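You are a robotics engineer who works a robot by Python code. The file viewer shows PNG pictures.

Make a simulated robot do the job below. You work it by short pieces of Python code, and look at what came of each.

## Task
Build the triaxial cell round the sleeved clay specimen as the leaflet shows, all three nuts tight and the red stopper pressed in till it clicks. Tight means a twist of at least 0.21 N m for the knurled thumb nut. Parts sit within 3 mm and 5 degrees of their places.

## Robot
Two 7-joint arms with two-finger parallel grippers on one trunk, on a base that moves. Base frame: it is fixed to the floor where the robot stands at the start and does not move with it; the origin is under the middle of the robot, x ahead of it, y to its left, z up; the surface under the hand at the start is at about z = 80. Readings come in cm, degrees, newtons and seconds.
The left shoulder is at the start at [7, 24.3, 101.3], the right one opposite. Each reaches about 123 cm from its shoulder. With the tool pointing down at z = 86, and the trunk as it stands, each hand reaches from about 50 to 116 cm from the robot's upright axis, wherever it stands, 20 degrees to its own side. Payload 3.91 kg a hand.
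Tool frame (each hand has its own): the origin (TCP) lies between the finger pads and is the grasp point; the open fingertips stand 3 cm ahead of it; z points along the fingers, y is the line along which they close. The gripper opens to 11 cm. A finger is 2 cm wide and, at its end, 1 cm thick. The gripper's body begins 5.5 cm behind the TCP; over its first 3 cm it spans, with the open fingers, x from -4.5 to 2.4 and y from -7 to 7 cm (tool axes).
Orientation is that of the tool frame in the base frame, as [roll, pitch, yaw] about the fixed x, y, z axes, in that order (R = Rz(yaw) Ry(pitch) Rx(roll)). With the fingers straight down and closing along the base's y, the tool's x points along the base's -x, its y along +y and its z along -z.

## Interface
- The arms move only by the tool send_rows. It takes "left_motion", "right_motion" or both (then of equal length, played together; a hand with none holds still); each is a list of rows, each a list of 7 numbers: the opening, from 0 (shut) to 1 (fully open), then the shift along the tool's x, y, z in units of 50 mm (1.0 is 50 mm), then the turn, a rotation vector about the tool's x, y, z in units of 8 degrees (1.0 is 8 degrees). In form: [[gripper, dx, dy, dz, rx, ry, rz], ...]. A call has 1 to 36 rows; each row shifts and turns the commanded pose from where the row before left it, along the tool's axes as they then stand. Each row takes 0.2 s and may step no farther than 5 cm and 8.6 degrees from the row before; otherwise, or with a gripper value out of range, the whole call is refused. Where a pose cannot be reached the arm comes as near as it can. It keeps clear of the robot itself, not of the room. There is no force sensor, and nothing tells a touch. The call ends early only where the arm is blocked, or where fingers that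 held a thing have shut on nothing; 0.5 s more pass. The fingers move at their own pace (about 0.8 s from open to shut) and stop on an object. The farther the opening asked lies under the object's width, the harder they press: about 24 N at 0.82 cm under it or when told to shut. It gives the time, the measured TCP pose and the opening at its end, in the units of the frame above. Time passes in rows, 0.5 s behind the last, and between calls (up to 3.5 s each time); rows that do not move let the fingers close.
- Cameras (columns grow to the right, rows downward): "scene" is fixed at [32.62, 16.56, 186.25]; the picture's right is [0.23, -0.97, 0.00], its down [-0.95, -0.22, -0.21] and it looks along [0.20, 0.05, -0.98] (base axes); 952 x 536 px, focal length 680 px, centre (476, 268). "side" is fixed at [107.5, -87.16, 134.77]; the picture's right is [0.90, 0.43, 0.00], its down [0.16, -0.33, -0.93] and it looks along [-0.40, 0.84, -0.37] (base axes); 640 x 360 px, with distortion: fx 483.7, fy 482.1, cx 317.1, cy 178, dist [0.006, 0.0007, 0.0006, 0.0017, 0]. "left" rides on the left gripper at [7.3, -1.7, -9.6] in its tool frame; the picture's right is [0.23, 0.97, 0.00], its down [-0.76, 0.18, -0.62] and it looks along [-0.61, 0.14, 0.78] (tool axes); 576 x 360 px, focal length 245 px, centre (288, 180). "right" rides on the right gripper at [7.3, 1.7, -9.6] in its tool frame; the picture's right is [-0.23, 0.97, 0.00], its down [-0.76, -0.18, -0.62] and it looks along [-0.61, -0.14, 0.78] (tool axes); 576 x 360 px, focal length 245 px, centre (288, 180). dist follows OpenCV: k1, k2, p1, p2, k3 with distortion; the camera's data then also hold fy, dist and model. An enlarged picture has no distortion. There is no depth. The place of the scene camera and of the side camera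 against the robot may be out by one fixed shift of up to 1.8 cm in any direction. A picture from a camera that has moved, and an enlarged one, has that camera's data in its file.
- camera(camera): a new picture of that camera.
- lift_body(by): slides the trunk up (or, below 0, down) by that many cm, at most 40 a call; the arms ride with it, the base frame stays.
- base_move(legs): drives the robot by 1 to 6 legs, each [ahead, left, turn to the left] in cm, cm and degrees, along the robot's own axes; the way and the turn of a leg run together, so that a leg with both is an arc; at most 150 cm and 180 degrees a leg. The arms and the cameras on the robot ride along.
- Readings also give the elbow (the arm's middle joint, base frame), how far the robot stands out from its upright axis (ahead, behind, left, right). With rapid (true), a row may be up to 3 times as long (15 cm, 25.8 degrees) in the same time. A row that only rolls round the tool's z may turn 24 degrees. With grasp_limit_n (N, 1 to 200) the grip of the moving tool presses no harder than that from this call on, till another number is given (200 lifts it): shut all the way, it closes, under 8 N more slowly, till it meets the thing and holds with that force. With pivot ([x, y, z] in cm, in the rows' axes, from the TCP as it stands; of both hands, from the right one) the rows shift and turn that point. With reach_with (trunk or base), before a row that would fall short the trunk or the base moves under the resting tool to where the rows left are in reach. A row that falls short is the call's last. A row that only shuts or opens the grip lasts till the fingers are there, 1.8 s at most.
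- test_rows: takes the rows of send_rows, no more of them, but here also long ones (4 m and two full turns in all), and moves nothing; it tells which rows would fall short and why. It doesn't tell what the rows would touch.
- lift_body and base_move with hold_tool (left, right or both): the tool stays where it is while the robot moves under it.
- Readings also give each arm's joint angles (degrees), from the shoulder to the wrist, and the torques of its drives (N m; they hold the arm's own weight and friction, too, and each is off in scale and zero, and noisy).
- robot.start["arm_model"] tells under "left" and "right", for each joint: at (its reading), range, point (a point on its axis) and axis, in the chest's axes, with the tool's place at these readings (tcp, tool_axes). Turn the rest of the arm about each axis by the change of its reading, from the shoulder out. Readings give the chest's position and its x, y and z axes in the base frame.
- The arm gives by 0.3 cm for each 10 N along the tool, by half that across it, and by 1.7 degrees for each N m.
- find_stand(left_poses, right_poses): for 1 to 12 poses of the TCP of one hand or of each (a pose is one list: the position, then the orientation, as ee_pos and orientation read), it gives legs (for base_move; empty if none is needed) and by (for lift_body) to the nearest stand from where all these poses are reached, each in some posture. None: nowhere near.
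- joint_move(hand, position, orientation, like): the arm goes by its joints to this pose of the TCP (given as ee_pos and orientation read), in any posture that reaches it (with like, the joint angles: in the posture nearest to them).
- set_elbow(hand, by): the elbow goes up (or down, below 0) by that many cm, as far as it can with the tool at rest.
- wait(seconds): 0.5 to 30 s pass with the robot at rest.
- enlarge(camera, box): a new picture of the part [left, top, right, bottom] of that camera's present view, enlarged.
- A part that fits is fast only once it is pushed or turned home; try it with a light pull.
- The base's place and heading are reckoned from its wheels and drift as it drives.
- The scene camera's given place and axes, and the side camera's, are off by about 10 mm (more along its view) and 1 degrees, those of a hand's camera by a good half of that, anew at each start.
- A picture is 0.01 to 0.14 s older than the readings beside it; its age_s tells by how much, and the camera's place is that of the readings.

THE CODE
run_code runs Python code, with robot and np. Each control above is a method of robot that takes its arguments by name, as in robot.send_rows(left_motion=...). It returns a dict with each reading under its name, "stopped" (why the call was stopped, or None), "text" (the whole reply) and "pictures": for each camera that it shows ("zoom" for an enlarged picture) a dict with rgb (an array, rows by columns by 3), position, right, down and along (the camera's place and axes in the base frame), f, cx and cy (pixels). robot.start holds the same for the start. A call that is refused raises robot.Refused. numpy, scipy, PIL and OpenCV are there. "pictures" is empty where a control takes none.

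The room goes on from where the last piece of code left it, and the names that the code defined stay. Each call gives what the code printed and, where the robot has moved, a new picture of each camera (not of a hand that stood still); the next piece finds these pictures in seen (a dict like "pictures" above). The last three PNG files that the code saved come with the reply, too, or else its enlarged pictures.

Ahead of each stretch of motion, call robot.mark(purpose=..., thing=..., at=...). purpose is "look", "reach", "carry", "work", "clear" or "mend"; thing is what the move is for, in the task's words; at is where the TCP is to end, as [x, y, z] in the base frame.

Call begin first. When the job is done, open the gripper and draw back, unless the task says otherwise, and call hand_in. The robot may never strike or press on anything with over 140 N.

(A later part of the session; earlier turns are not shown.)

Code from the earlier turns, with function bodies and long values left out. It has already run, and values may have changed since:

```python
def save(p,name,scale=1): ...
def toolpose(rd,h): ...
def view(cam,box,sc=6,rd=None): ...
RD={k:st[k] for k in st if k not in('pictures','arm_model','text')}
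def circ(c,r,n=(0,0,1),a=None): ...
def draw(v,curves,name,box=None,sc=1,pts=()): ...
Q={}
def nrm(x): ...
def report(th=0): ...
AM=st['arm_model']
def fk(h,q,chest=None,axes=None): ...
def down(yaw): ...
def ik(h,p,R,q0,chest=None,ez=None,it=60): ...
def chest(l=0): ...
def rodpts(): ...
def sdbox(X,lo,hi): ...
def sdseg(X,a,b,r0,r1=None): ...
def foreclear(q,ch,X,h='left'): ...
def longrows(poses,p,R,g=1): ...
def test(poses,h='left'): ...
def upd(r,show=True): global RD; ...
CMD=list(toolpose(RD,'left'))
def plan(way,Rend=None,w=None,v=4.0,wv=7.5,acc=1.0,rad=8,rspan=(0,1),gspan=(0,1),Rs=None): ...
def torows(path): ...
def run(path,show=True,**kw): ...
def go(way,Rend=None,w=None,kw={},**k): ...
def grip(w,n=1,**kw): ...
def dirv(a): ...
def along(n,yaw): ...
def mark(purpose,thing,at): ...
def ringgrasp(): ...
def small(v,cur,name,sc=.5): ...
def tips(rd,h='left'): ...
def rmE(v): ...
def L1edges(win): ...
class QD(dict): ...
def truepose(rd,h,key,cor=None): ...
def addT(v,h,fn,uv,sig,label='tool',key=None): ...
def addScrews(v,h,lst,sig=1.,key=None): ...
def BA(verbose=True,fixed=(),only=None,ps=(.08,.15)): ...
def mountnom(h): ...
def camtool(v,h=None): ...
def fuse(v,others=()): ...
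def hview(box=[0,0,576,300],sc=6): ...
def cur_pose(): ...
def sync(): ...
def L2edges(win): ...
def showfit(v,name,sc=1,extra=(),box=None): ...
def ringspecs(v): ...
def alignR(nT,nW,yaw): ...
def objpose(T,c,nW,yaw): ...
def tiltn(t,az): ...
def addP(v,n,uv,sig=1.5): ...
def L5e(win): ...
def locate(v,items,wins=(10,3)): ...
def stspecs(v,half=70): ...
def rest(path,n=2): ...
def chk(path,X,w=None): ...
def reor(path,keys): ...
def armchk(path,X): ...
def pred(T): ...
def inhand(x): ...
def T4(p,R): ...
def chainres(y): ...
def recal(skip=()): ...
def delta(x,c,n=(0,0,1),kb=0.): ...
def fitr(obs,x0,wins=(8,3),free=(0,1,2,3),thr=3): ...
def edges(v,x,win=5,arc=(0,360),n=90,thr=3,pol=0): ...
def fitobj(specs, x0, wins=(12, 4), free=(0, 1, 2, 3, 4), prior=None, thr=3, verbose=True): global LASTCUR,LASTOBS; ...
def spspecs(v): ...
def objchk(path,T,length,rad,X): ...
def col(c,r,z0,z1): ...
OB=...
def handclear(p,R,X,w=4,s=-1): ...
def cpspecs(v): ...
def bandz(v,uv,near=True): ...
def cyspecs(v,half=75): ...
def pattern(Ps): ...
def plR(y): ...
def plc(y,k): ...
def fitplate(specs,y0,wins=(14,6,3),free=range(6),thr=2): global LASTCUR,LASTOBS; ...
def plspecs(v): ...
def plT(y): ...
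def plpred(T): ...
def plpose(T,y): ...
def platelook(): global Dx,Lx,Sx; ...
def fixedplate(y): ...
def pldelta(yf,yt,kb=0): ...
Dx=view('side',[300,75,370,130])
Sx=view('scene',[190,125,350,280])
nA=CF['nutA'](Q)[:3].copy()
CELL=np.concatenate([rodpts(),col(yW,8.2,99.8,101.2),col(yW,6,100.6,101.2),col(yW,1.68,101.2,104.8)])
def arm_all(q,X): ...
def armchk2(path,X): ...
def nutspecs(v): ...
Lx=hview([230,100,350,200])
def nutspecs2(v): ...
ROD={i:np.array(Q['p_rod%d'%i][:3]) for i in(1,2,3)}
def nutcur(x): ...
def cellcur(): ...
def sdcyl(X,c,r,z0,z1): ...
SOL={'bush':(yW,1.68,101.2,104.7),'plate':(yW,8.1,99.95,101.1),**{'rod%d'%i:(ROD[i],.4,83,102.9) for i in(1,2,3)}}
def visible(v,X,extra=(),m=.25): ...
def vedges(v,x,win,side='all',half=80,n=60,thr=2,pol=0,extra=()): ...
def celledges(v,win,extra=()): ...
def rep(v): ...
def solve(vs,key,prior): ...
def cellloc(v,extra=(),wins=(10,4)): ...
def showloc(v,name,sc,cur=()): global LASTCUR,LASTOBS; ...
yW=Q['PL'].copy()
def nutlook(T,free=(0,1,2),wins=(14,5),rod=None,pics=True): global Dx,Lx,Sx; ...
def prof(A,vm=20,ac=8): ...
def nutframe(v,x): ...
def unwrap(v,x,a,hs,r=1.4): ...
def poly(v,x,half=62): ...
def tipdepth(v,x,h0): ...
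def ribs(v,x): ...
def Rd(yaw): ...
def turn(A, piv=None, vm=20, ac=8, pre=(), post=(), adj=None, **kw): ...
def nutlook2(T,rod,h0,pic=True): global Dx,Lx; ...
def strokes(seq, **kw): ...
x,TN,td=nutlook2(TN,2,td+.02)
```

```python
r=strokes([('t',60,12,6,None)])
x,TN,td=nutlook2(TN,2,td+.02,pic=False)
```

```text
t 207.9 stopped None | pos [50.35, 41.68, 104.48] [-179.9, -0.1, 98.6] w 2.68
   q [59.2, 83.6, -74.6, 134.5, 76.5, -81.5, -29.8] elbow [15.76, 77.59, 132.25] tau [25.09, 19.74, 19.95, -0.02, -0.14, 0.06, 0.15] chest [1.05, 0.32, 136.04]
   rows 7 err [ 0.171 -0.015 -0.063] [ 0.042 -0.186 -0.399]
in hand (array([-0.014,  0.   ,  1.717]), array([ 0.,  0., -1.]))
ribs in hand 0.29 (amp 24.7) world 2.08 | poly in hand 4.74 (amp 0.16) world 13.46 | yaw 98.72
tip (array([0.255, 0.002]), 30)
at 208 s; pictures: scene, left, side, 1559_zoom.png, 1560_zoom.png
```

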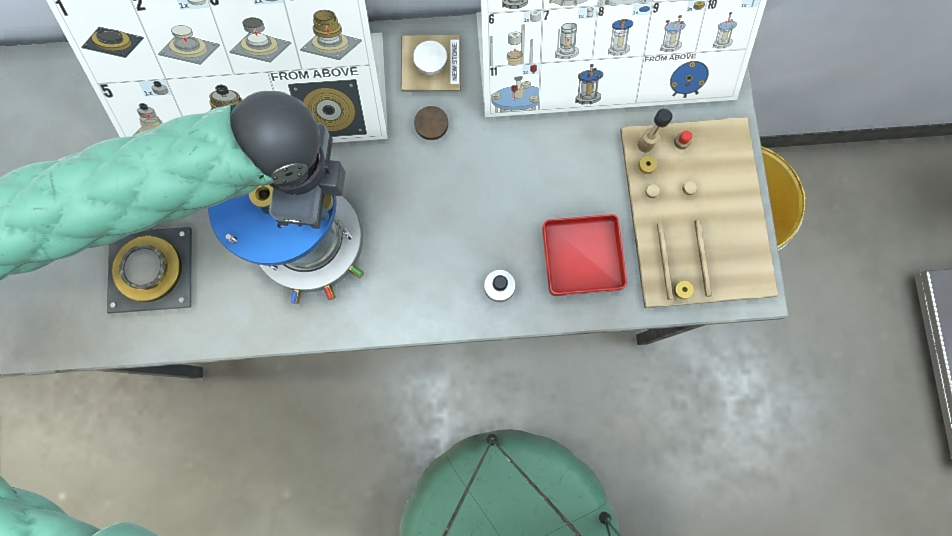

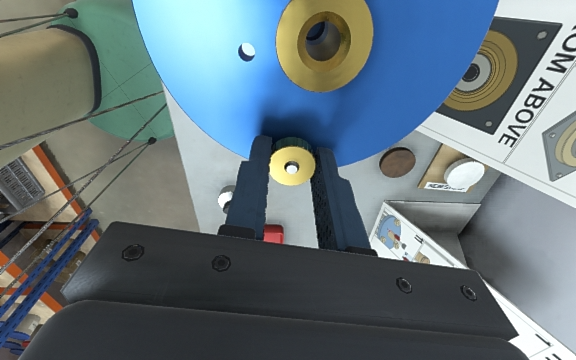

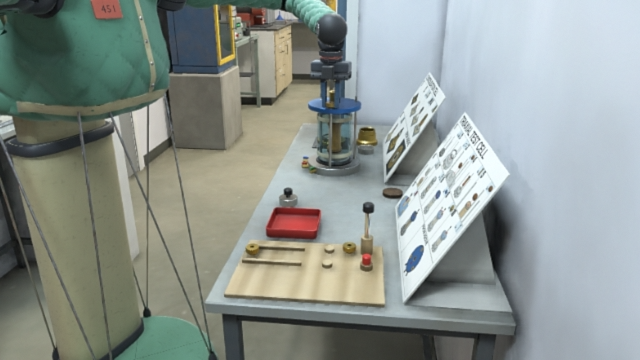

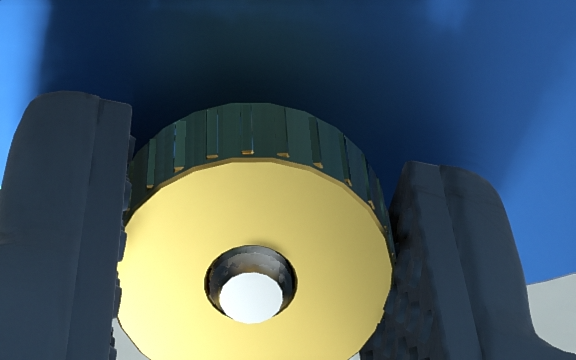

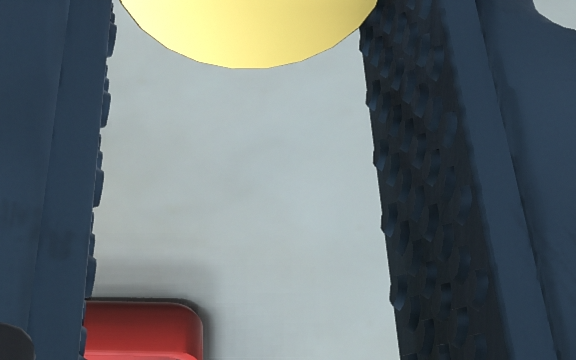

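```python
def platechk(ex=()):
    global Sx,Dx
    Dx=view('side',[300,75,370,130]); Sx=view('scene',[190,125,350,280]); old=Q['PL'].copy()
    for w in(5,3):
        celledges(Sx,w,ex); celledges(Dx,w,ex); solve([Sx,Dx],'PL',[.3,.3,.3,.01,.01,1])
    new=Q['PL'].copy(); print('plate',new,rep(Sx),rep(Dx)); rmE(Sx); rmE(Dx); Q['PL']=old; return new
SOL['nut2']=(ROD[2],1.45,101.2,102.9)
platechk(); save(Dx,'dx0.png',2.5)
r=strokes([('t',60,12,6,None)])
x,TN,td=nutlook2(TN,2,td+.02)
```

```text
plate [ 48.82   48.217 101.275   0.002  -0.003  38.165] [('Ph3', 10, 0.0, 0.0), ('rod3', 16, 0.0, 0.3), ('Primo', 8, -0.3, 0.3), ('Pbot', 24, -0.0, 0.2)] [('Primo', 32, 0.0, 0.2), ('Pbot', 29, -0.0, 0.3)]
t 209.7 stopped None | pos [50.22, 41.6, 104.61] [-179.8, 0.0, 38.7] w 2.67
   q [61.7, 83.6, -77.1, 134.5, 76.5, -81.2, -89.7] elbow [15.68, 77.57, 132.62] tau [23.61, 16.0, 18.22, 2.02, -0.13, 0.42, 0.22] chest [0.99, 0.34, 136.33]
   rows 7 err [ 0.041 -0.095  0.067] [ 0.115 -0.174 -0.299]
in hand (array([ 0.055, -0.005,  1.814]), array([ 0.,  0., -1.]))
ribs in hand 5.46 (amp 37.6) world 2.69 | poly in hand -6.39 (amp 0.13) world 2.38 | yaw 38.76
tip (array([0.264, 0.   ]), 30)
at 210 s; pictures: scene, left, side, dx0.png, dx.png, lx.png
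```

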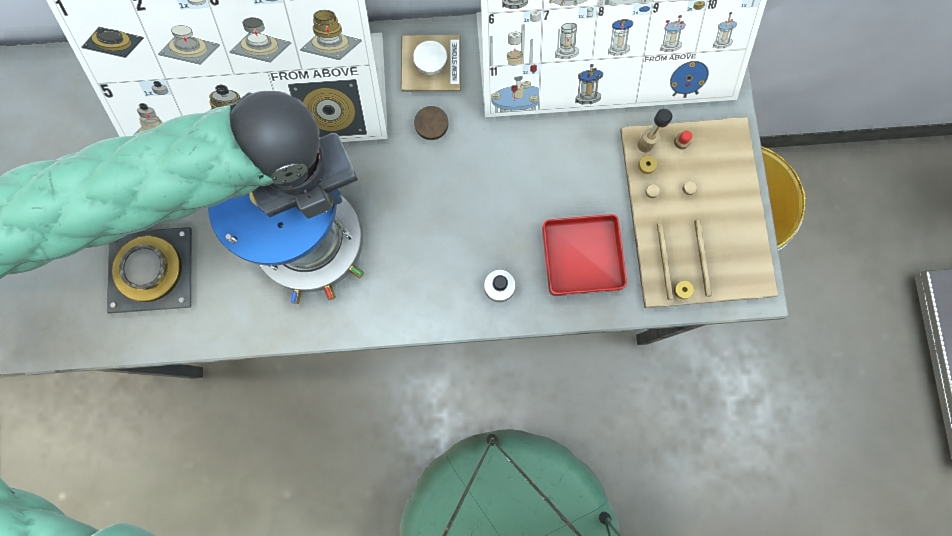

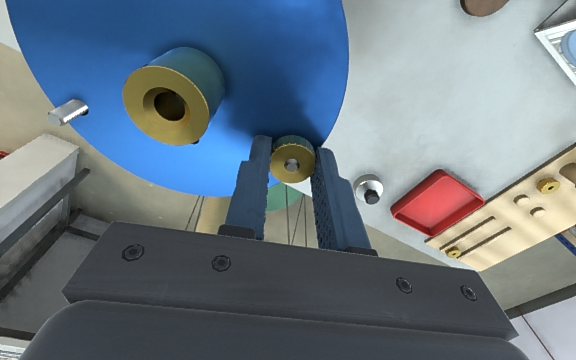

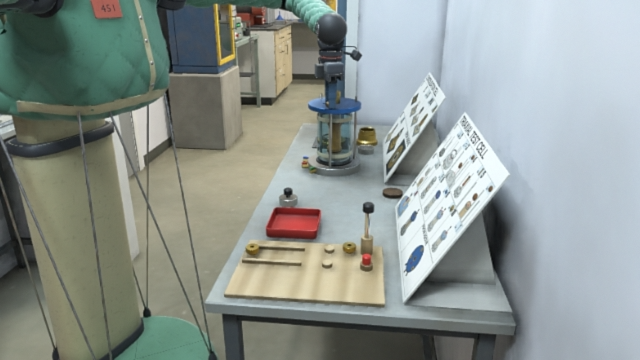

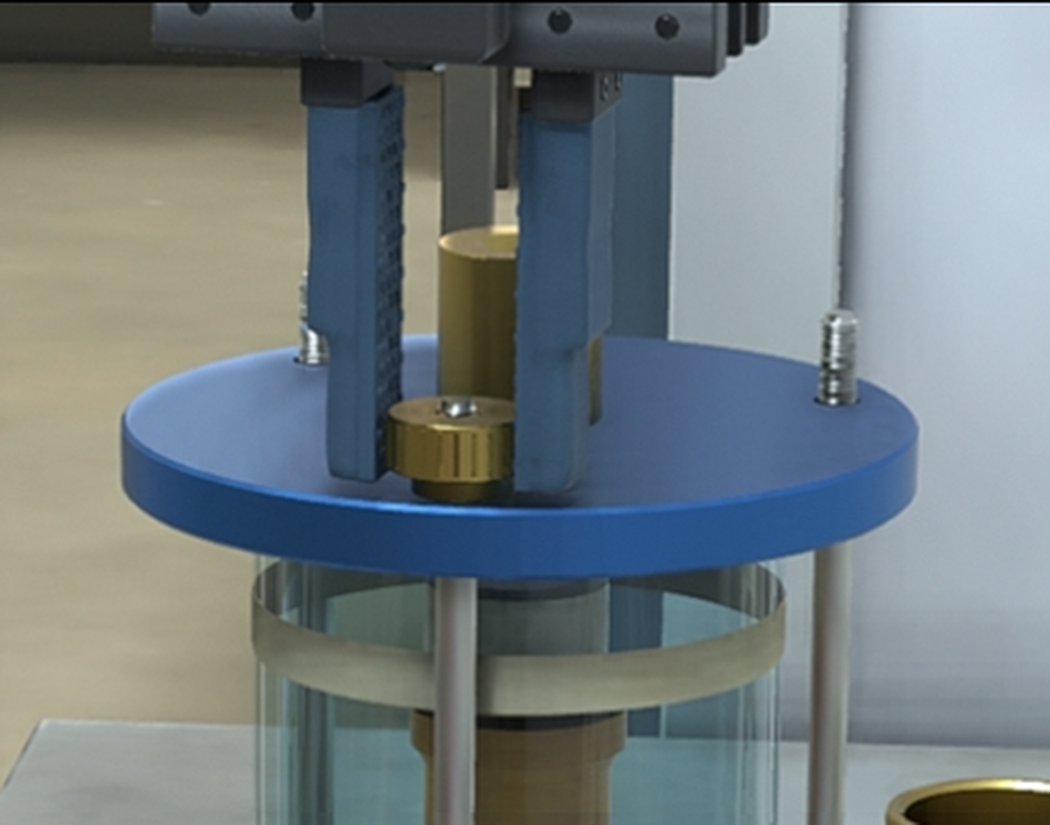

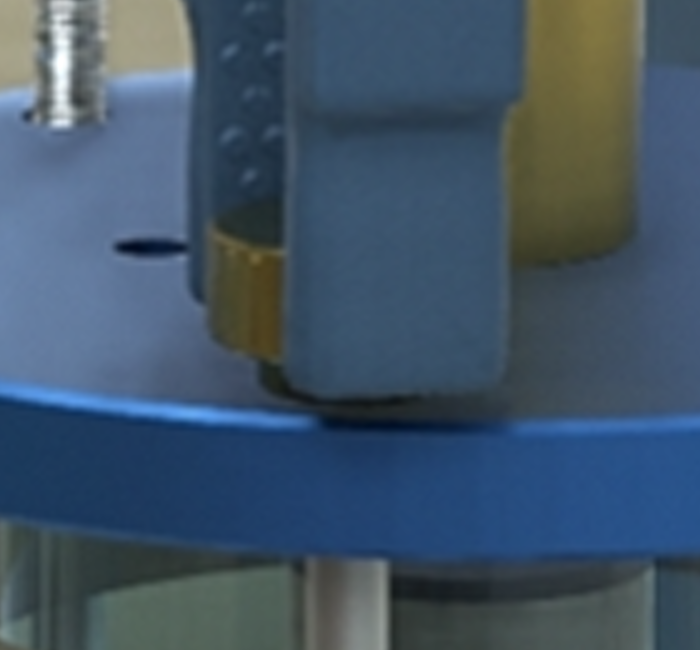

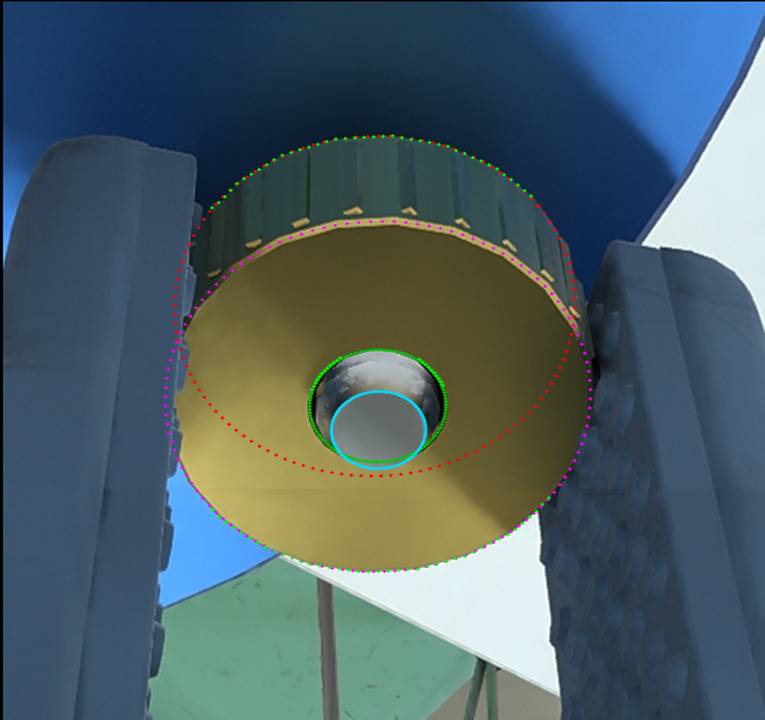

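```python
platechk()
r=strokes([('t',[3,3,2.5,2,1.5,1,1],0,0,None)])
x,TN,td=nutlook2(TN,2,td)
print([robot.camera(camera='left').get('left_joint torques') for i in range(4)])
```

```text
plate [ 48.832  48.187 101.293   0.003  -0.009  38.054] [('Pvent', 24, 0.4, 0.4), ('Ph3', 10, 0.2, 0.2), ('rod3', 16, 0.0, 0.3), ('Primo', 8, -0.5, 0.5), ('Pbot', 23, -0.4, 0.4)] [('Pvent', 7, -0.7, 0.7), ('Primo', 34, 0.2, 0.3), ('Pbot', 29, -0.2, 0.4)]
t 211.5 stopped None | pos [50.27, 41.7, 104.58] [-179.8, -0.1, 25.2] w 2.55
   q [61.3, 83.6, -76.7, 134.5, 76.4, -81.4, -103.3] elbow [15.68, 77.57, 132.62] tau [22.41, 15.46, 16.09, 0.6, -0.16, 0.21, 0.02] chest [1.0, 0.33, 136.32]
   rows 7 err [0.091 0.005 0.037] [ 0.184 -0.306  0.201]
in hand (array([-0.029, -0.003,  1.855]), array([ 0.,  0., -1.]))
ribs in hand 4.60 (amp 30.9) world 2.14 | poly in hand 6.71 (amp 0.18) world 1.95 | yaw 25.23
tip (array([0.26 , 0.004]), 30)
[None, None, None, None]
at 211 s; pictures: scene, left, side, dx.png, lx.png
```

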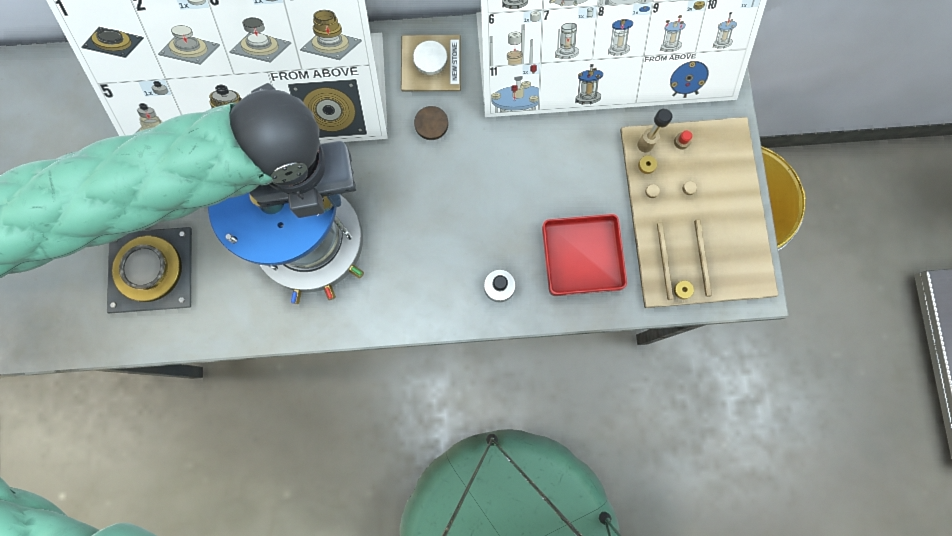

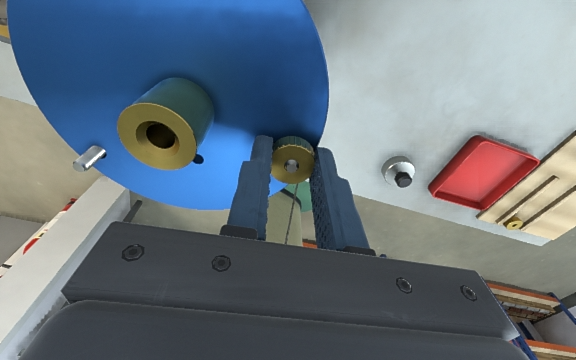

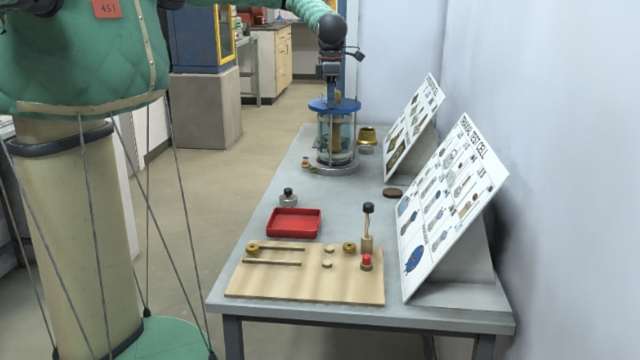

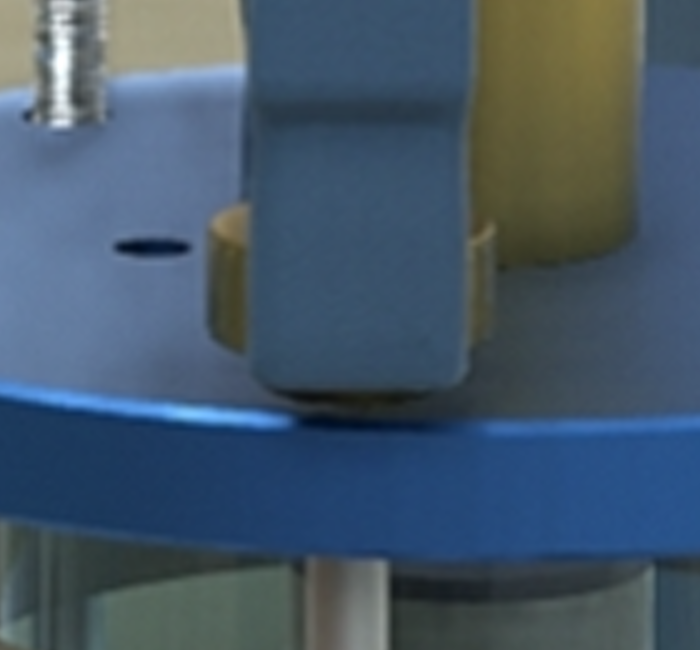

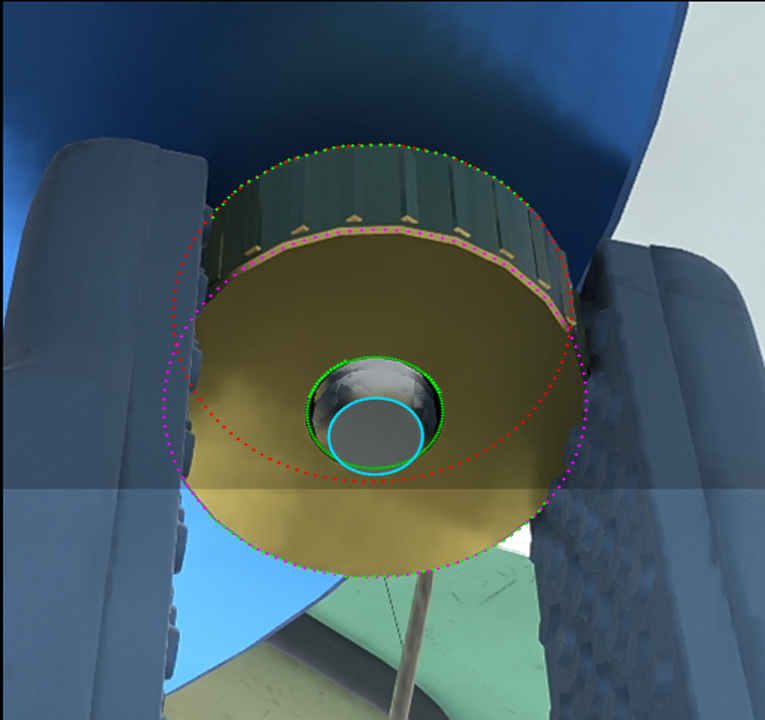

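```python
Sb=view('scene',[625,100,710,180]); Db=view('side',[335,195,385,280])
print(Q['p_ram'],Q['p_stop'])
k=np.r_[Q['p_ram'][:3],0,0]
def ramcur(x,L=11.7): n=nrm(x[3:]); return [circ(x[:3],.8,n),circ(x[:3]-.4*n,1.2,n),circ(x[:3]-1.8*n,1.2,n),np.concatenate([circ(x[:3]-h*n,.6,n) for h in(3,5,7.7,L)])]
draw(Sb,ramcur(k)+[circ(nA,1.39)],'sb.png',sc=2); draw(Db,ramcur(k)+[circ(nA,1.39)],'db.png',sc=2)
RAMK=np.concatenate([col(k,1.2,90.8,92.35),col(k,.85,92,92.68),col(k,.6,85,91),col(k,1.3,81,85)])
ya=np.degrees(np.arctan2(*(k[:2]-nA[:2])[::-1])); print(ya,np.linalg.norm(k[:2]-nA[:2]))
for off in(0,.4,.9): print(off,{a:round(float(b)-.4,2) for a,b in handclear(nA+[0,0,1.8]-off*dirv(ya),down(ya),np.concatenate([RAMK,OB['stop'],OB['peg1'],OB['peg2']]),4.2).items()})
```

```text
[77.532 -0.301 92.68 ] [79.452 -5.965 83.9  ]
13.89922506904405 3.7798115477404988
0 {'body': 0.18, 'box': 2.58, 'fing': 2.11, 'cam': 3.1, 'brk': 3.36, 'wrist': 1.18}
0.4 {'body': 0.58, 'box': 2.98, 'fing': 1.95, 'cam': 2.84, 'brk': 3.31, 'wrist': 1.44}
0.9 {'body': 1.08, 'box': 3.48, 'fing': 1.5, 'cam': 2.53, 'brk': 3.24, 'wrist': 1.79}
at 211 s; pictures: sb.png, db.png
```

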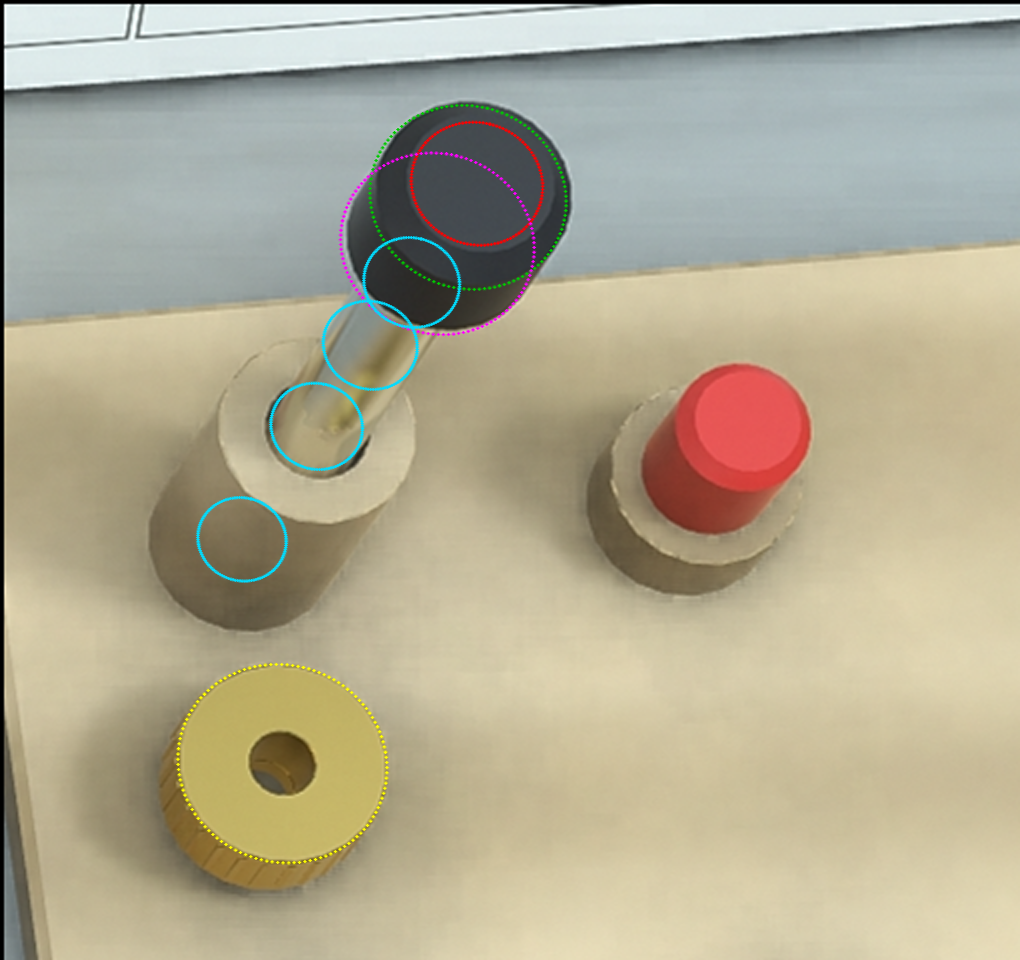

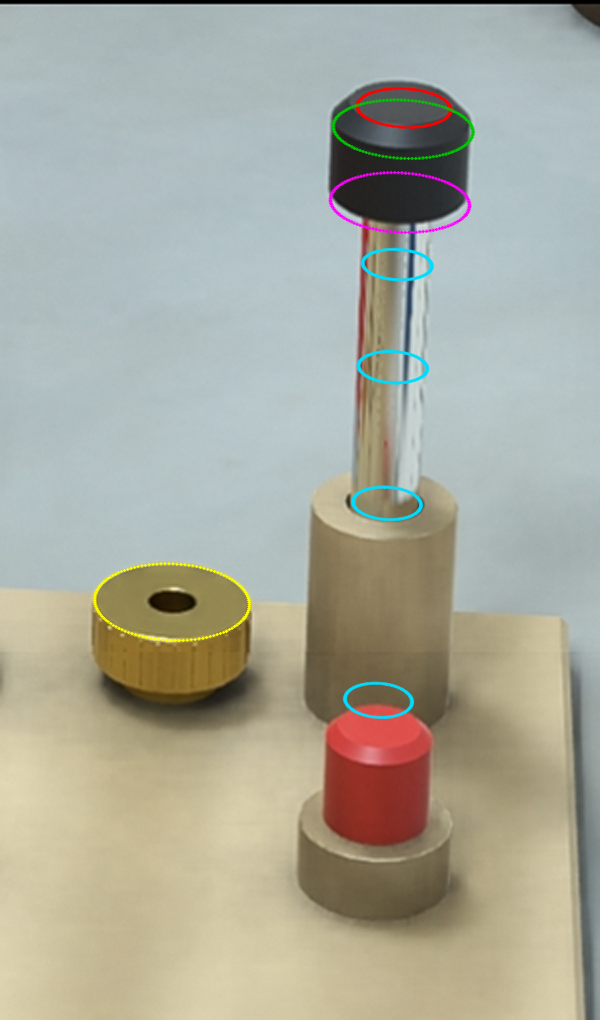

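```python
k=np.array([77.49,-.35,92.78,0,0])
RAMK=np.concatenate([col(k,1.2,91,92.4),col(k,.85,92,92.78),col(k,.6,85,91),col(k,1.3,81,85)])
CELL=np.concatenate([CELL,col(ROD[2],1.42,101.6,102.8)])
XB=np.concatenate([RAMK,OB['stop'],OB['peg1'],OB['peg2']])
mark('clear','knurled thumb nut',CMD[0]+[0,0,4])
grip(4.2)
g=nA+[0,0,1.68]-.9*dirv(14)
path=plan([CMD[0]+[0,0,6],[60,24,108],g+[0,0,8]-2.2*dirv(14),g],Rd(14),rad=[3,12,6],rspan=(.1,.7))
print(chk(path,CELL),chk(path,XB),armchk2(path,np.concatenate([CELL,RAMK])),len(path))
assert chk(path,XB)[0]>.7 and chk(path,CELL)[0]>.4 and armchk2(path,np.concatenate([CELL,RAMK]))[0]>3
mark('reach','knurled thumb nut',g)
run(rest(path,2))
Lx=hview([230,100,350,200])
x=fitobj(nutspecs(Lx),np.r_[nA,0,0],wins=(20,6),free=(0,1,2)); inhand(x); showfit(Lx,'lx.png')
Db=view('side',[320,170,400,280]); save(Db,'db.png',1.6)
```

```text
t 212.0 stopped None | pos [50.39, 41.6, 104.55] [-179.8, 0.0, 24.7] w 4.22
   q [61.3, 83.5, -76.8, 134.4, 76.5, -81.3, -103.8] elbow [15.72, 77.66, 132.22] tau [23.01, 16.85, 17.53, 1.35, -0.03, 0.01, 0.16] chest [1.14, 0.32, 136.34]
   rows 1 err [ 0.211 -0.095  0.007] [ 0.141 -0.216 -0.299]
(0.56, 'fing') (0.99, 'body') (np.float64(1.4), array([ 60.,  24., -85.,  93.,  63., -84., -97.]), array([ 52.,  44., 111.])) 21
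Traceback (most recent call last):
  File "code100", line 10, in <module>
    assert chk(path,XB)[0]>.7 and chk(path,CELL)[0]>.4 and armchk2(path,np.concatenate([CELL,RAMK]))[0]>3
           ^^^^^^^^^^^^^^^^^^^^^^^^^^^^^^^^^^^^^^^^^^^^^^^^^^^^^^^^^^^^^^^^^^^^^^^^^^^^^^^^^^^^^^^^^^^^^^
AssertionError
at 212 s; pictures: scene, left, side
```

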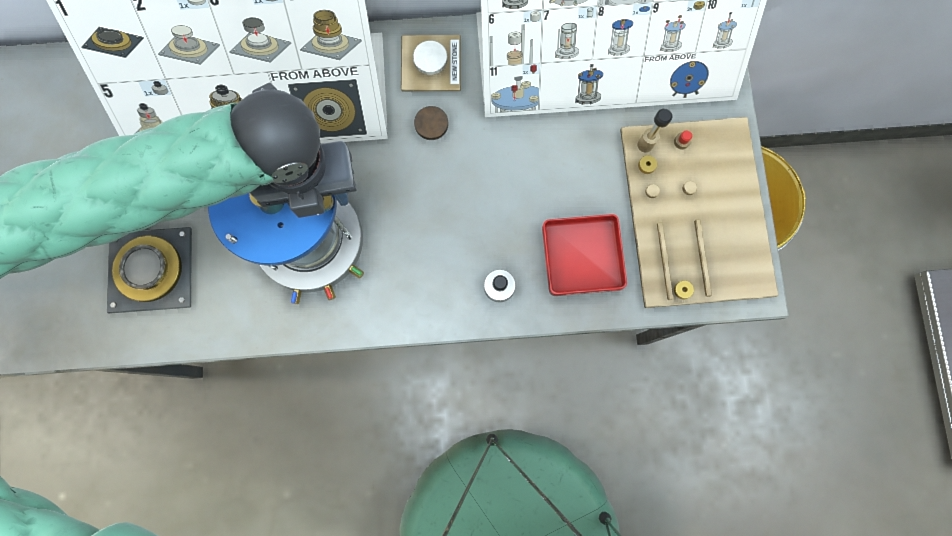

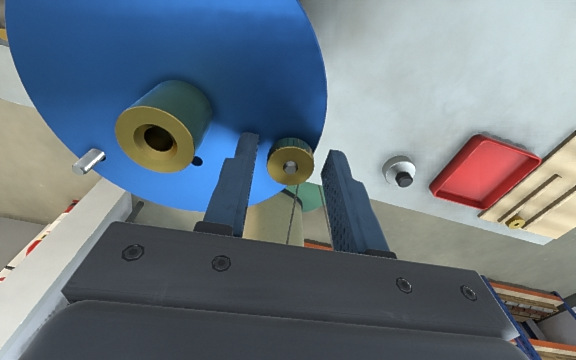

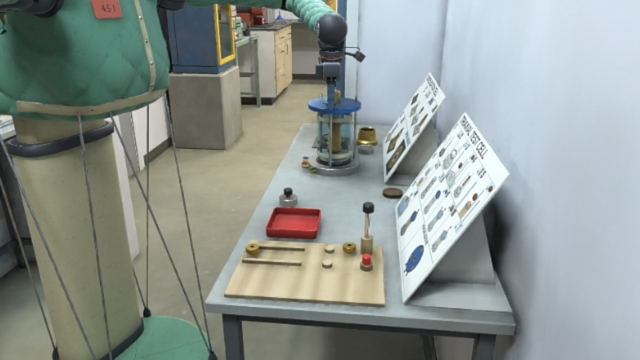

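```python
x,TN,td=nutlook2((np.array([0,0,1.8]),np.array([0,0,-1.])),2,.26,pic=False)
print(AM['left']['range'],RD['trunk travel left (down, up)'])
RAMIN=np.concatenate([col(yW,1.2,108,109.9),col(yW,.6,104.8,108)])
def sim(q,ch,poses,X):
    m=[]
    for p,R,g_ in poses:
        q,el,e=ik('left',p,R,q,ch); pts=fk('left',q,ch)[2]; m.append(min(sdseg(X,pts[5],pts[3],4.6,6.).min(), sdseg(X,pts[3],pts[1],6.,7.5).min())-.4)
    return round(float(min(m)),1),np.round(q),np.round(el),q
gs=Q['p_stop'][:3]+[0,0,1.5]
pst=plan([CMD[0]+[0,0,8],[60,24,111],gs+[0,0,10],gs],Rd(14),rad=[3,12,6])
for up in(0,6,11):
  for de in(0,8,14):
    ch=chest()+[0,0,up]; q,el,e=ik('left',CMD[0],CMD[1],RD['left_joint angles'],ch)
    if de:
        for t in np.linspace(0,de,8): q,el2,e=ik('left',CMD[0],CMD[1],q,ch,ez=el[2]+t)
    a=sim(q,ch,path,CELL); b=sim(q,ch,pst,RAMIN)
    print(up,de,np.round(q),round(e,4),'nutA',a[:3],'stop',b[0],b[2])
save(Lx,'lx.png')
```

```text
in hand (array([-0.092, -0.059,  1.763]), array([-0.,  0., -1.]))
ribs in hand 5.22 (amp 31.1) world 2.30 | poly in hand -7.16 (amp 0.18) world 2.61 | yaw 24.78
tip (array([0.258, 0.003]), 30)
[[-66.0, 170.0], [-23.0, 147.0], [-147.0, 147.0], [2.0, 144.0], [-164.0, 164.0], [-115.0, 115.0], [-172.0, 172.0]] [-80.8, 13.2]
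0 0 [  61.   84.  -77.  135.   77.  -81. -104.] 0.0 nutA (1.4, array([ 60.,  24., -85.,  93.,  63., -84., -97.]), array([ 52.,  44., 111.])) stop 2.9 [ 55.  37. 112.]
0 8 [ 126.   80. -146.  135.   80.  -72. -102.] 0.0 nutA (15.4, array([  91.,   15., -129.,   93.,   89.,  -52.,  -88.]), array([ 61.,  36., 134.])) stop 10.7 [ 62.  31. 134.]
0 14 [ 170.   79. -147.  144.   83.  -68. -100.] 0.8086 nutA (15.4, array([  91.,   15., -129.,   93.,   90.,  -51.,  -88.]), array([ 61.,  36., 135.])) stop 10.7 [ 62.  31. 134.]
6 0 [  57.   82.  -80.  132.   72.  -77. -103.] 0.0 nutA (4.5, array([ 57.,  23., -87.,  89.,  60., -80., -99.]), array([ 51.,  42., 114.])) stop 5.7 [ 54.  36. 115.]
6 8 [ 114.   78. -141.  132.   74.  -67. -100.] 0.0 nutA (15.4, array([  84.,   16., -126.,   89.,   84.,  -53.,  -89.]), array([ 61.,  36., 134.])) stop 10.7 [ 61.  31. 133.]
6 14 [ 134.   74. -147.  135.   76.  -61.  -98.] 0.3319 nutA (15.4, array([  86.,   14., -129.,   89.,   86.,  -50.,  -89.]), array([ 61.,  35., 135.])) stop 10.7 [ 62.  30. 134.]
11 0 [  54.   80.  -83.  130.   67.  -73. -102.] 0.0 nutA (7.3, array([  55.,   22.,  -88.,   84.,   58.,  -77., -100.]), array([ 50.,  41., 117.])) stop 8.3 [ 53.  34. 118.]
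11 8 [ 104.   76. -137.  130.   70.  -63.  -98.] 0.0 nutA (15.4, array([  78.,   15., -123.,   84.,   80.,  -53.,  -91.]), array([ 60.,  36., 134.])) stop 10.7 [ 60.  30. 133.]
11 14 [ 121.   71. -147.  131.   71.  -55.  -95.] 0.2126 nutA (15.4, array([  81.,   13., -128.,   84.,   84.,  -49.,  -90.]), array([ 61.,  34., 136.])) stop 10.7 [ 61.  29. 135.]
at 212 s; pictures: lx.png
```

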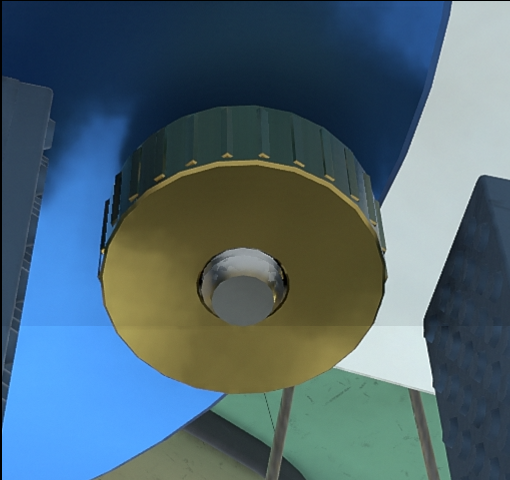

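```python
mark('clear','knurled thumb nut',CMD[0]+[0,0,9])
p0=np.array(RD['left_ee_pos']); c0=chest().copy()
r=robot.lift_body(by=9); upd(r); print(r['text'][:300]); print(np.array(RD['left_ee_pos'])-p0, chest()-c0)
CMD[0]=CMD[0]+[0,0,9]
print(toolpose(RD,'left')[0]-CMD[0])
```

```text
t 213.7 stopped None | pos [50.25, 41.7, 113.57] [-179.8, 0.0, 24.6] w 4.22
   q [59.2, 83.4, -74.9, 134.3, 76.1, -81.3, -103.9] elbow [15.79, 77.44, 141.45] tau [23.74, 18.52, 16.78, 1.01, 0.06, -0.03, 0.12] chest [1.2, 0.3, 145.57]
time_s: 213.7
left_ee_pos: [50.25, 41.7, 113.57]
left_orientation: [-179.8, 0.0, 24.6]
left_width: 4.22
left_joint angles: [59.2, 83.4, -74.9, 134.3, 76.1, -81.3, -103.9]
left_joint torques: [23.74, 18.52, 16.78, 1.01, 0.06, -0.03, 0.12]
left_elbow: [15.79, 77.44, 141.45]
right_ee_pos: [71.92, -9.68
[-0.129  0.092  9.055] [ 0.06 -0.02  9.23]
[0.071 0.005 0.027]
at 214 s; pictures: scene, right, left, side
```

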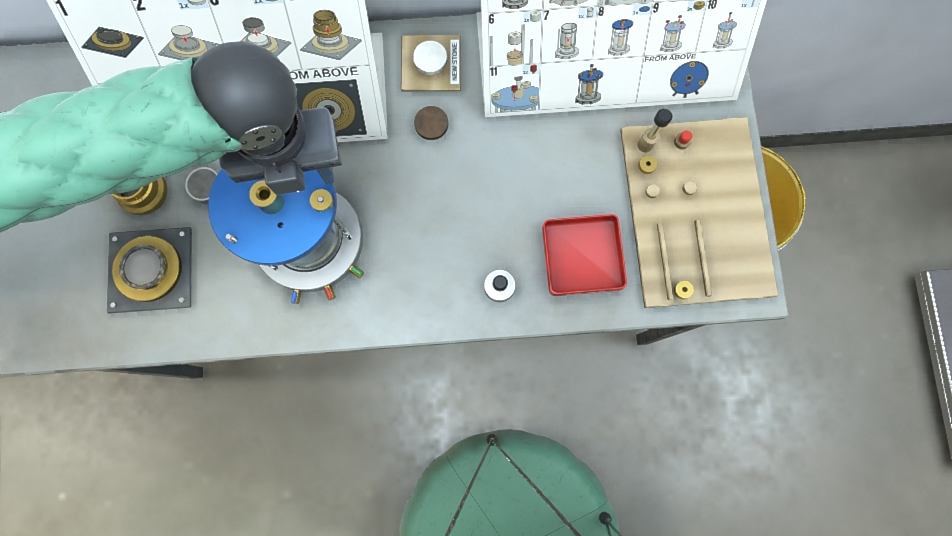

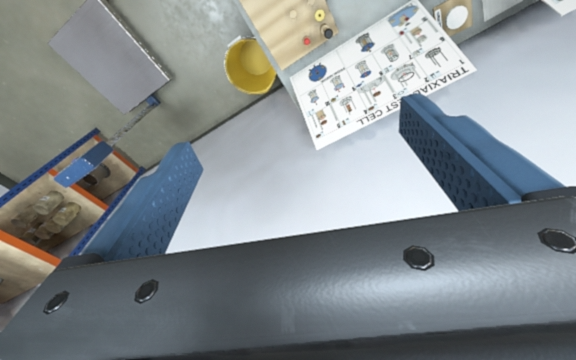

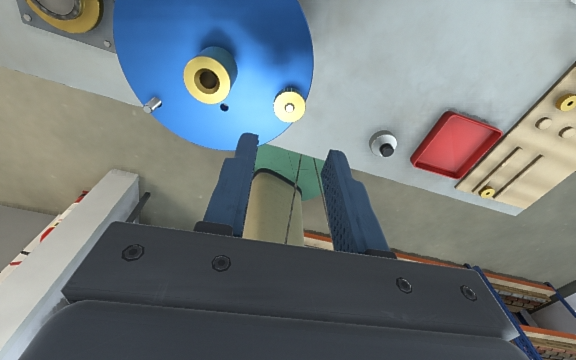

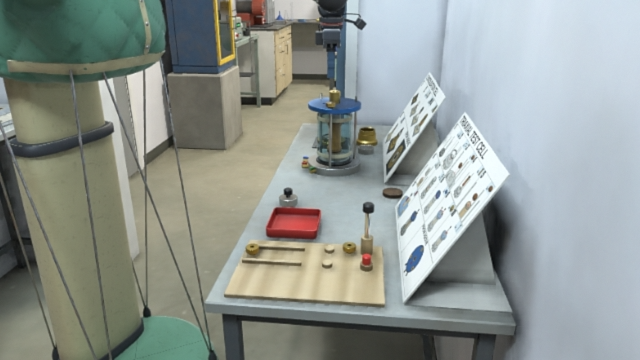

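```python
Lp=hview([100,0,330,160]); Dx=view('side',[300,75,370,130]); Sx=view('scene',[190,125,350,280])
Q['PL']=np.array([48.832,48.187,101.27,.002,-.008,38.05])
for it in range(2):
    cellloc(Lp,wins=(12,4) if it==0 else (4,))
    celledges(Sx,3); celledges(Dx,3); solve([Sx,Dx,Lp],'PL',[.3,.3,.3,.01,.01,1]); print(Q['PL'])
print(rep(Sx),rep(Dx)); rmE(Sx); rmE(Dx); yW=Q['PL'].copy(); save(Dx,'dx.png',2.5)
g=nA+[0,0,1.8]-.9*dirv(14)
path=plan([[59,25,111],g+[0,0,8]-2.2*dirv(14),g],Rd(14),rad=[12,6],rspan=(0,.7))
print(chk(path,CELL),chk(path,XB),armchk2(path,np.concatenate([CELL,RAMK])),len(path))
assert chk(path,XB)[0]>.7 and chk(path,CELL)[0]>.4 and armchk2(path,CELL)[0]>4
mark('reach','knurled thumb nut',g)
run(rest(path,2))
Lx=hview([230,100,350,200])
x=fitobj(nutspecs(Lx),np.r_[nA,0,0],wins=(20,6),free=(0,1,2)); inhand(x); showfit(Lx,'lx.png')
Db=view('side',[320,170,400,280]); save(Db,'db.png',1.6)
```

```text
loc [ 0.098 -0.097 -0.032  0.003 -0.01   0.226] [('Pvent', 24, 0.5, 0.5), ('Pbush', 24, -0.1, 0.2), ('Ph3', 9, 0.4, 0.7), ('rod2', 16, 0.3, 1.1), ('rod3', 9, 0.6, 1.9), ('Primo', 27, -0.2, 0.3)]
[ 48.832  48.187 101.272   0.002  -0.008  38.012]
loc [ 0.1   -0.097 -0.029  0.    -0.001  0.235] [('Pvent', 24, 0.5, 0.5), ('Pbush', 24, -0.1, 0.1), ('Ph3', 9, 0.4, 0.8), ('rod2', 15, 0.0, 1.1), ('rod3', 9, 0.7, 2.0), ('Primo', 27, -0.5, 0.5)]
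[ 48.831  48.187 101.273   0.002  -0.008  38.013]
[('Pvent', 24, 0.4, 0.4), ('Pbush', 13, -0.3, 0.3), ('Ph3', 10, 0.0, 0.0), ('rod2', 16, 0.2, 0.2), ('rod3', 16, 0.0, 0.3), ('Primo', 17, -0.8, 0.8), ('Pbot', 28, -0.3, 0.3)] [('Pvent', 16, -0.3, 0.3), ('Primo', 37, 0.5, 0.7), ('Pbot', 28, -0.2, 0.5)]
(6.17, 'fing') (0.99, 'body') (np.float64(5.6), array([  55.,   22.,  -86.,   86.,   58.,  -79., -100.]), array([ 50.,  42., 115.])) 20
t 219.1 stopped None | pos [73.14, -1.44, 84.59] [-179.8, 0.3, 14.1] w 4.22
   q [56.0, 22.7, -87.3, 86.2, 58.7, -77.8, -99.7] elbow [49.51, 41.76, 116.69] tau [49.07, 0.0, 17.96, 6.38, -0.07, 0.03, 0.14] chest [1.49, -0.07, 145.22]
   rows 22 err [ 0.151 -0.013  0.214] [0.081 0.04  0.099]
fit [73.813 -1.217 82.632  0.     0.   ] [('left', 40, 0.5, 0.5), ('left', 35, 0.3, 0.5), ('left', 22, -0.9, 1.1)]
in hand (array([ 0.747, -0.06 ,  1.913]), array([-0.005, -0.002, -1.   ]))
at 219 s; pictures: scene, right, left, side, dx.png, lx.png, db.png
```

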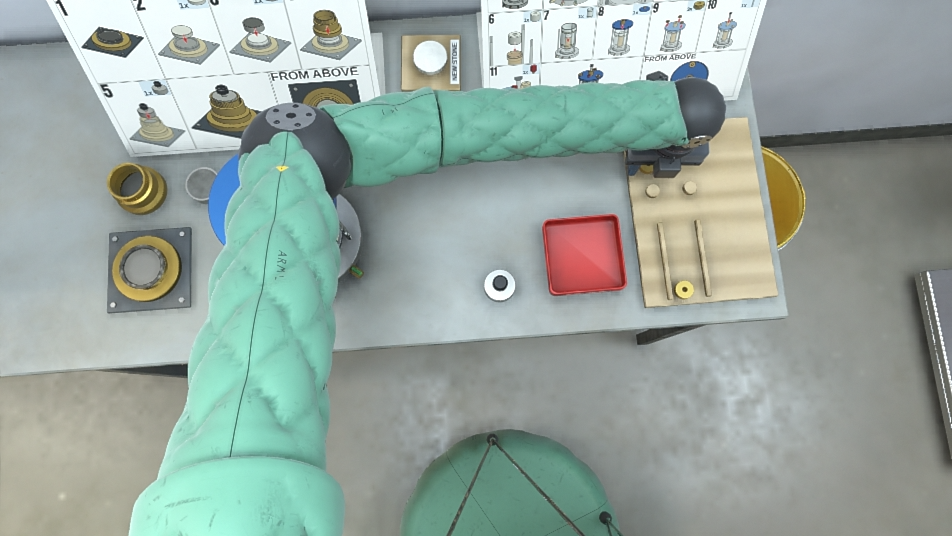

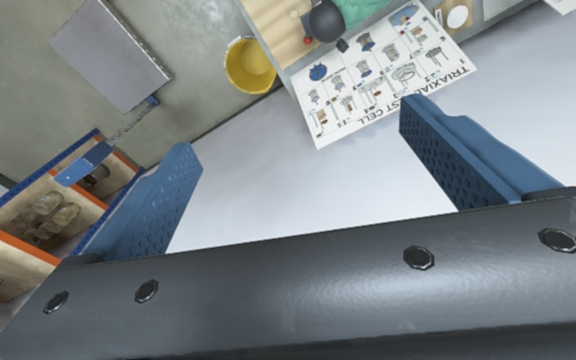

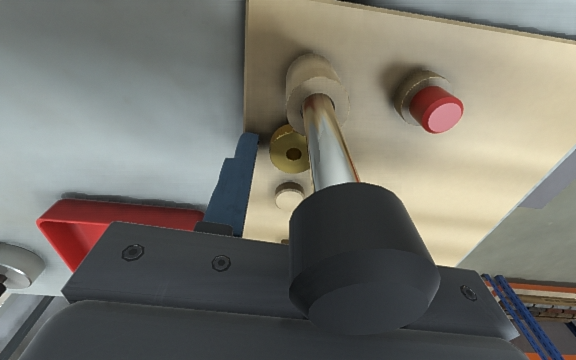

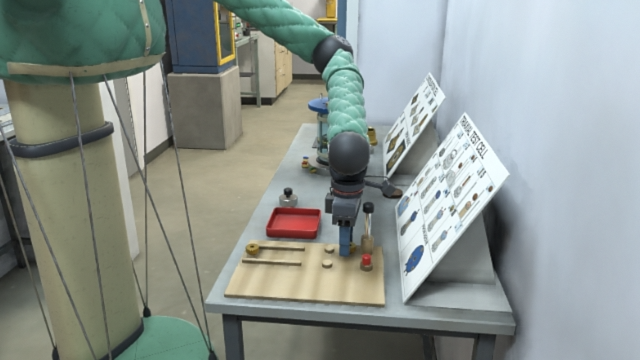

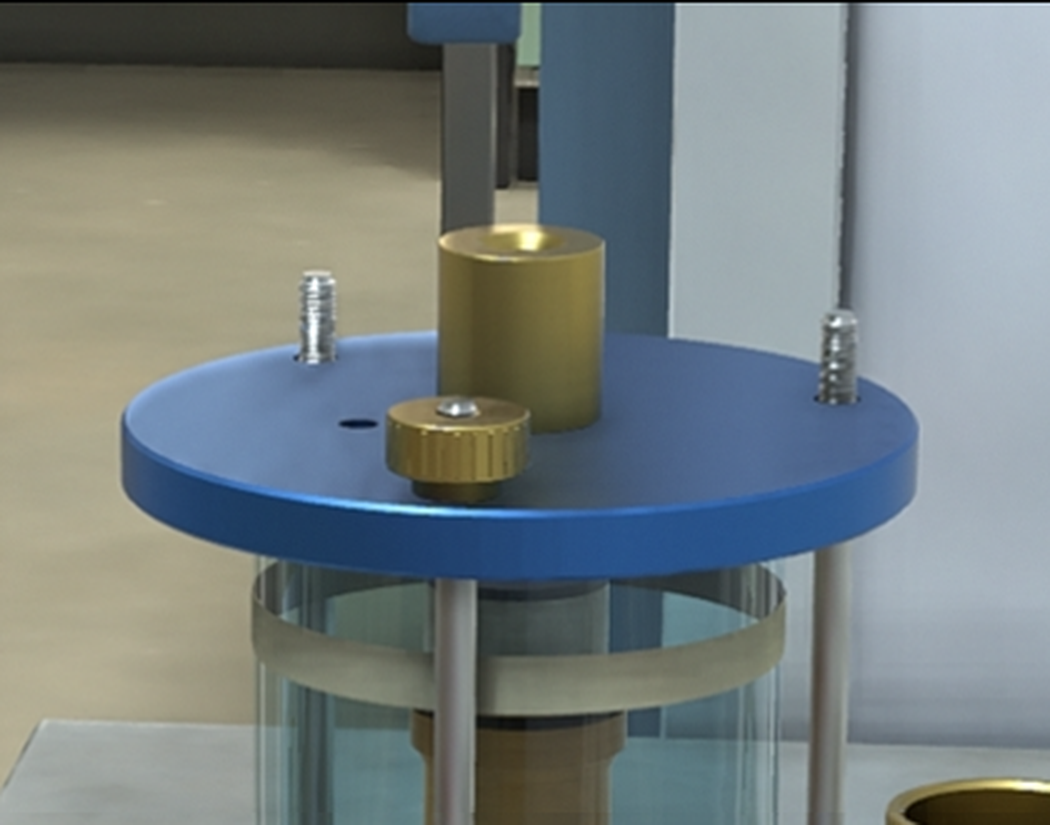

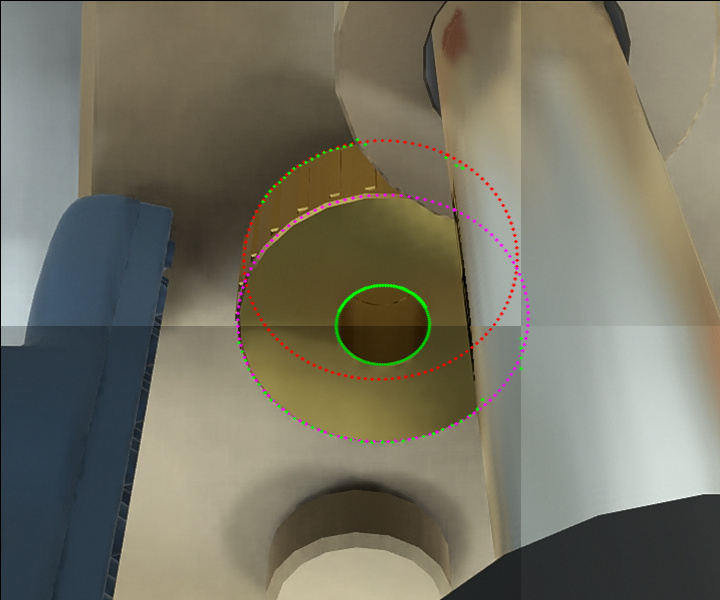

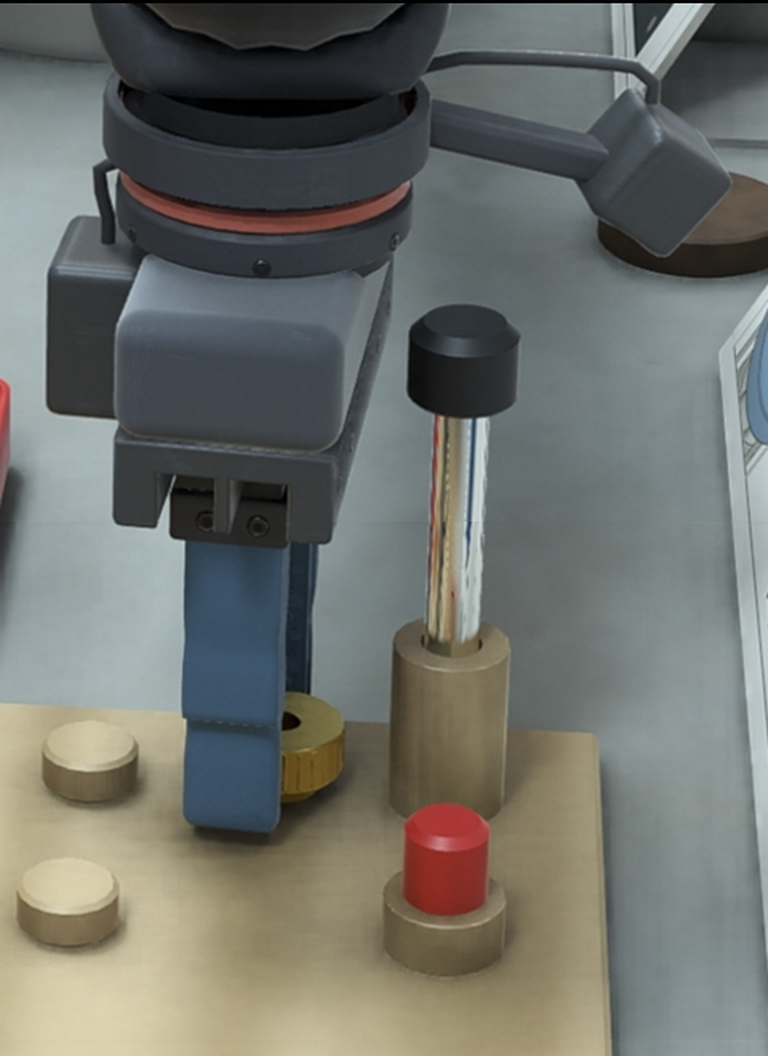

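```python
LA=hview([250,30,490,350]); locate(LA,[('nutA',(0,355))],wins=(14,4)); save(LA,'la.png',.6)
p=CMD[0]+CMD[1]@np.array([.47,-.06,.17])
run([(CMD[0]*.5+p*.5,CMD[1],3.7/11),(p,CMD[1],3.7/11),(p,CMD[1],0.)])
Lx=hview([230,100,350,200])
x=fitobj([(Lx,0,.443,'near',70,1),(Lx,0,1.378,(140,200),55,0),(Lx,-1.1,1.376,(15,55),50,0)],np.r_[nA,0,0],wins=(20,6),free=(0,1,2)); TN=inhand(x); showfit(Lx,'lx.png',1.2)
Db=view('side',[320,170,400,280]); save(Db,'db.png',1.4)
```

```text
locate [ 0.079  0.022  0.01  -0.004  0.004  0.   ] [('nutA', 40, 0.5)]
t 220.2 stopped None | pos [73.58, -1.22, 84.37] [-179.7, 0.0, 13.7] w 2.7
   q [56.1, 22.5, -87.4, 85.6, 58.6, -77.7, -100.3] elbow [49.54, 41.46, 116.8] tau [47.06, -0.96, 18.03, 4.93, 0.0, 0.22, 0.12] chest [1.46, -0.08, 145.23]
   rows 3 err [0.15  0.035 0.167] [ 0.25  -0.228 -0.301]
fit [73.861 -1.198 82.604  0.     0.   ] [('left', 40, 0.6, 0.6), ('left', 40, 0.1, 0.2), ('left', 15, -0.9, 0.9)]
in hand (array([ 0.305, -0.013,  1.813]), array([-0.   , -0.006, -1.   ]))
at 220 s; pictures: scene, left, side, la.png, lx.png, db.png
```

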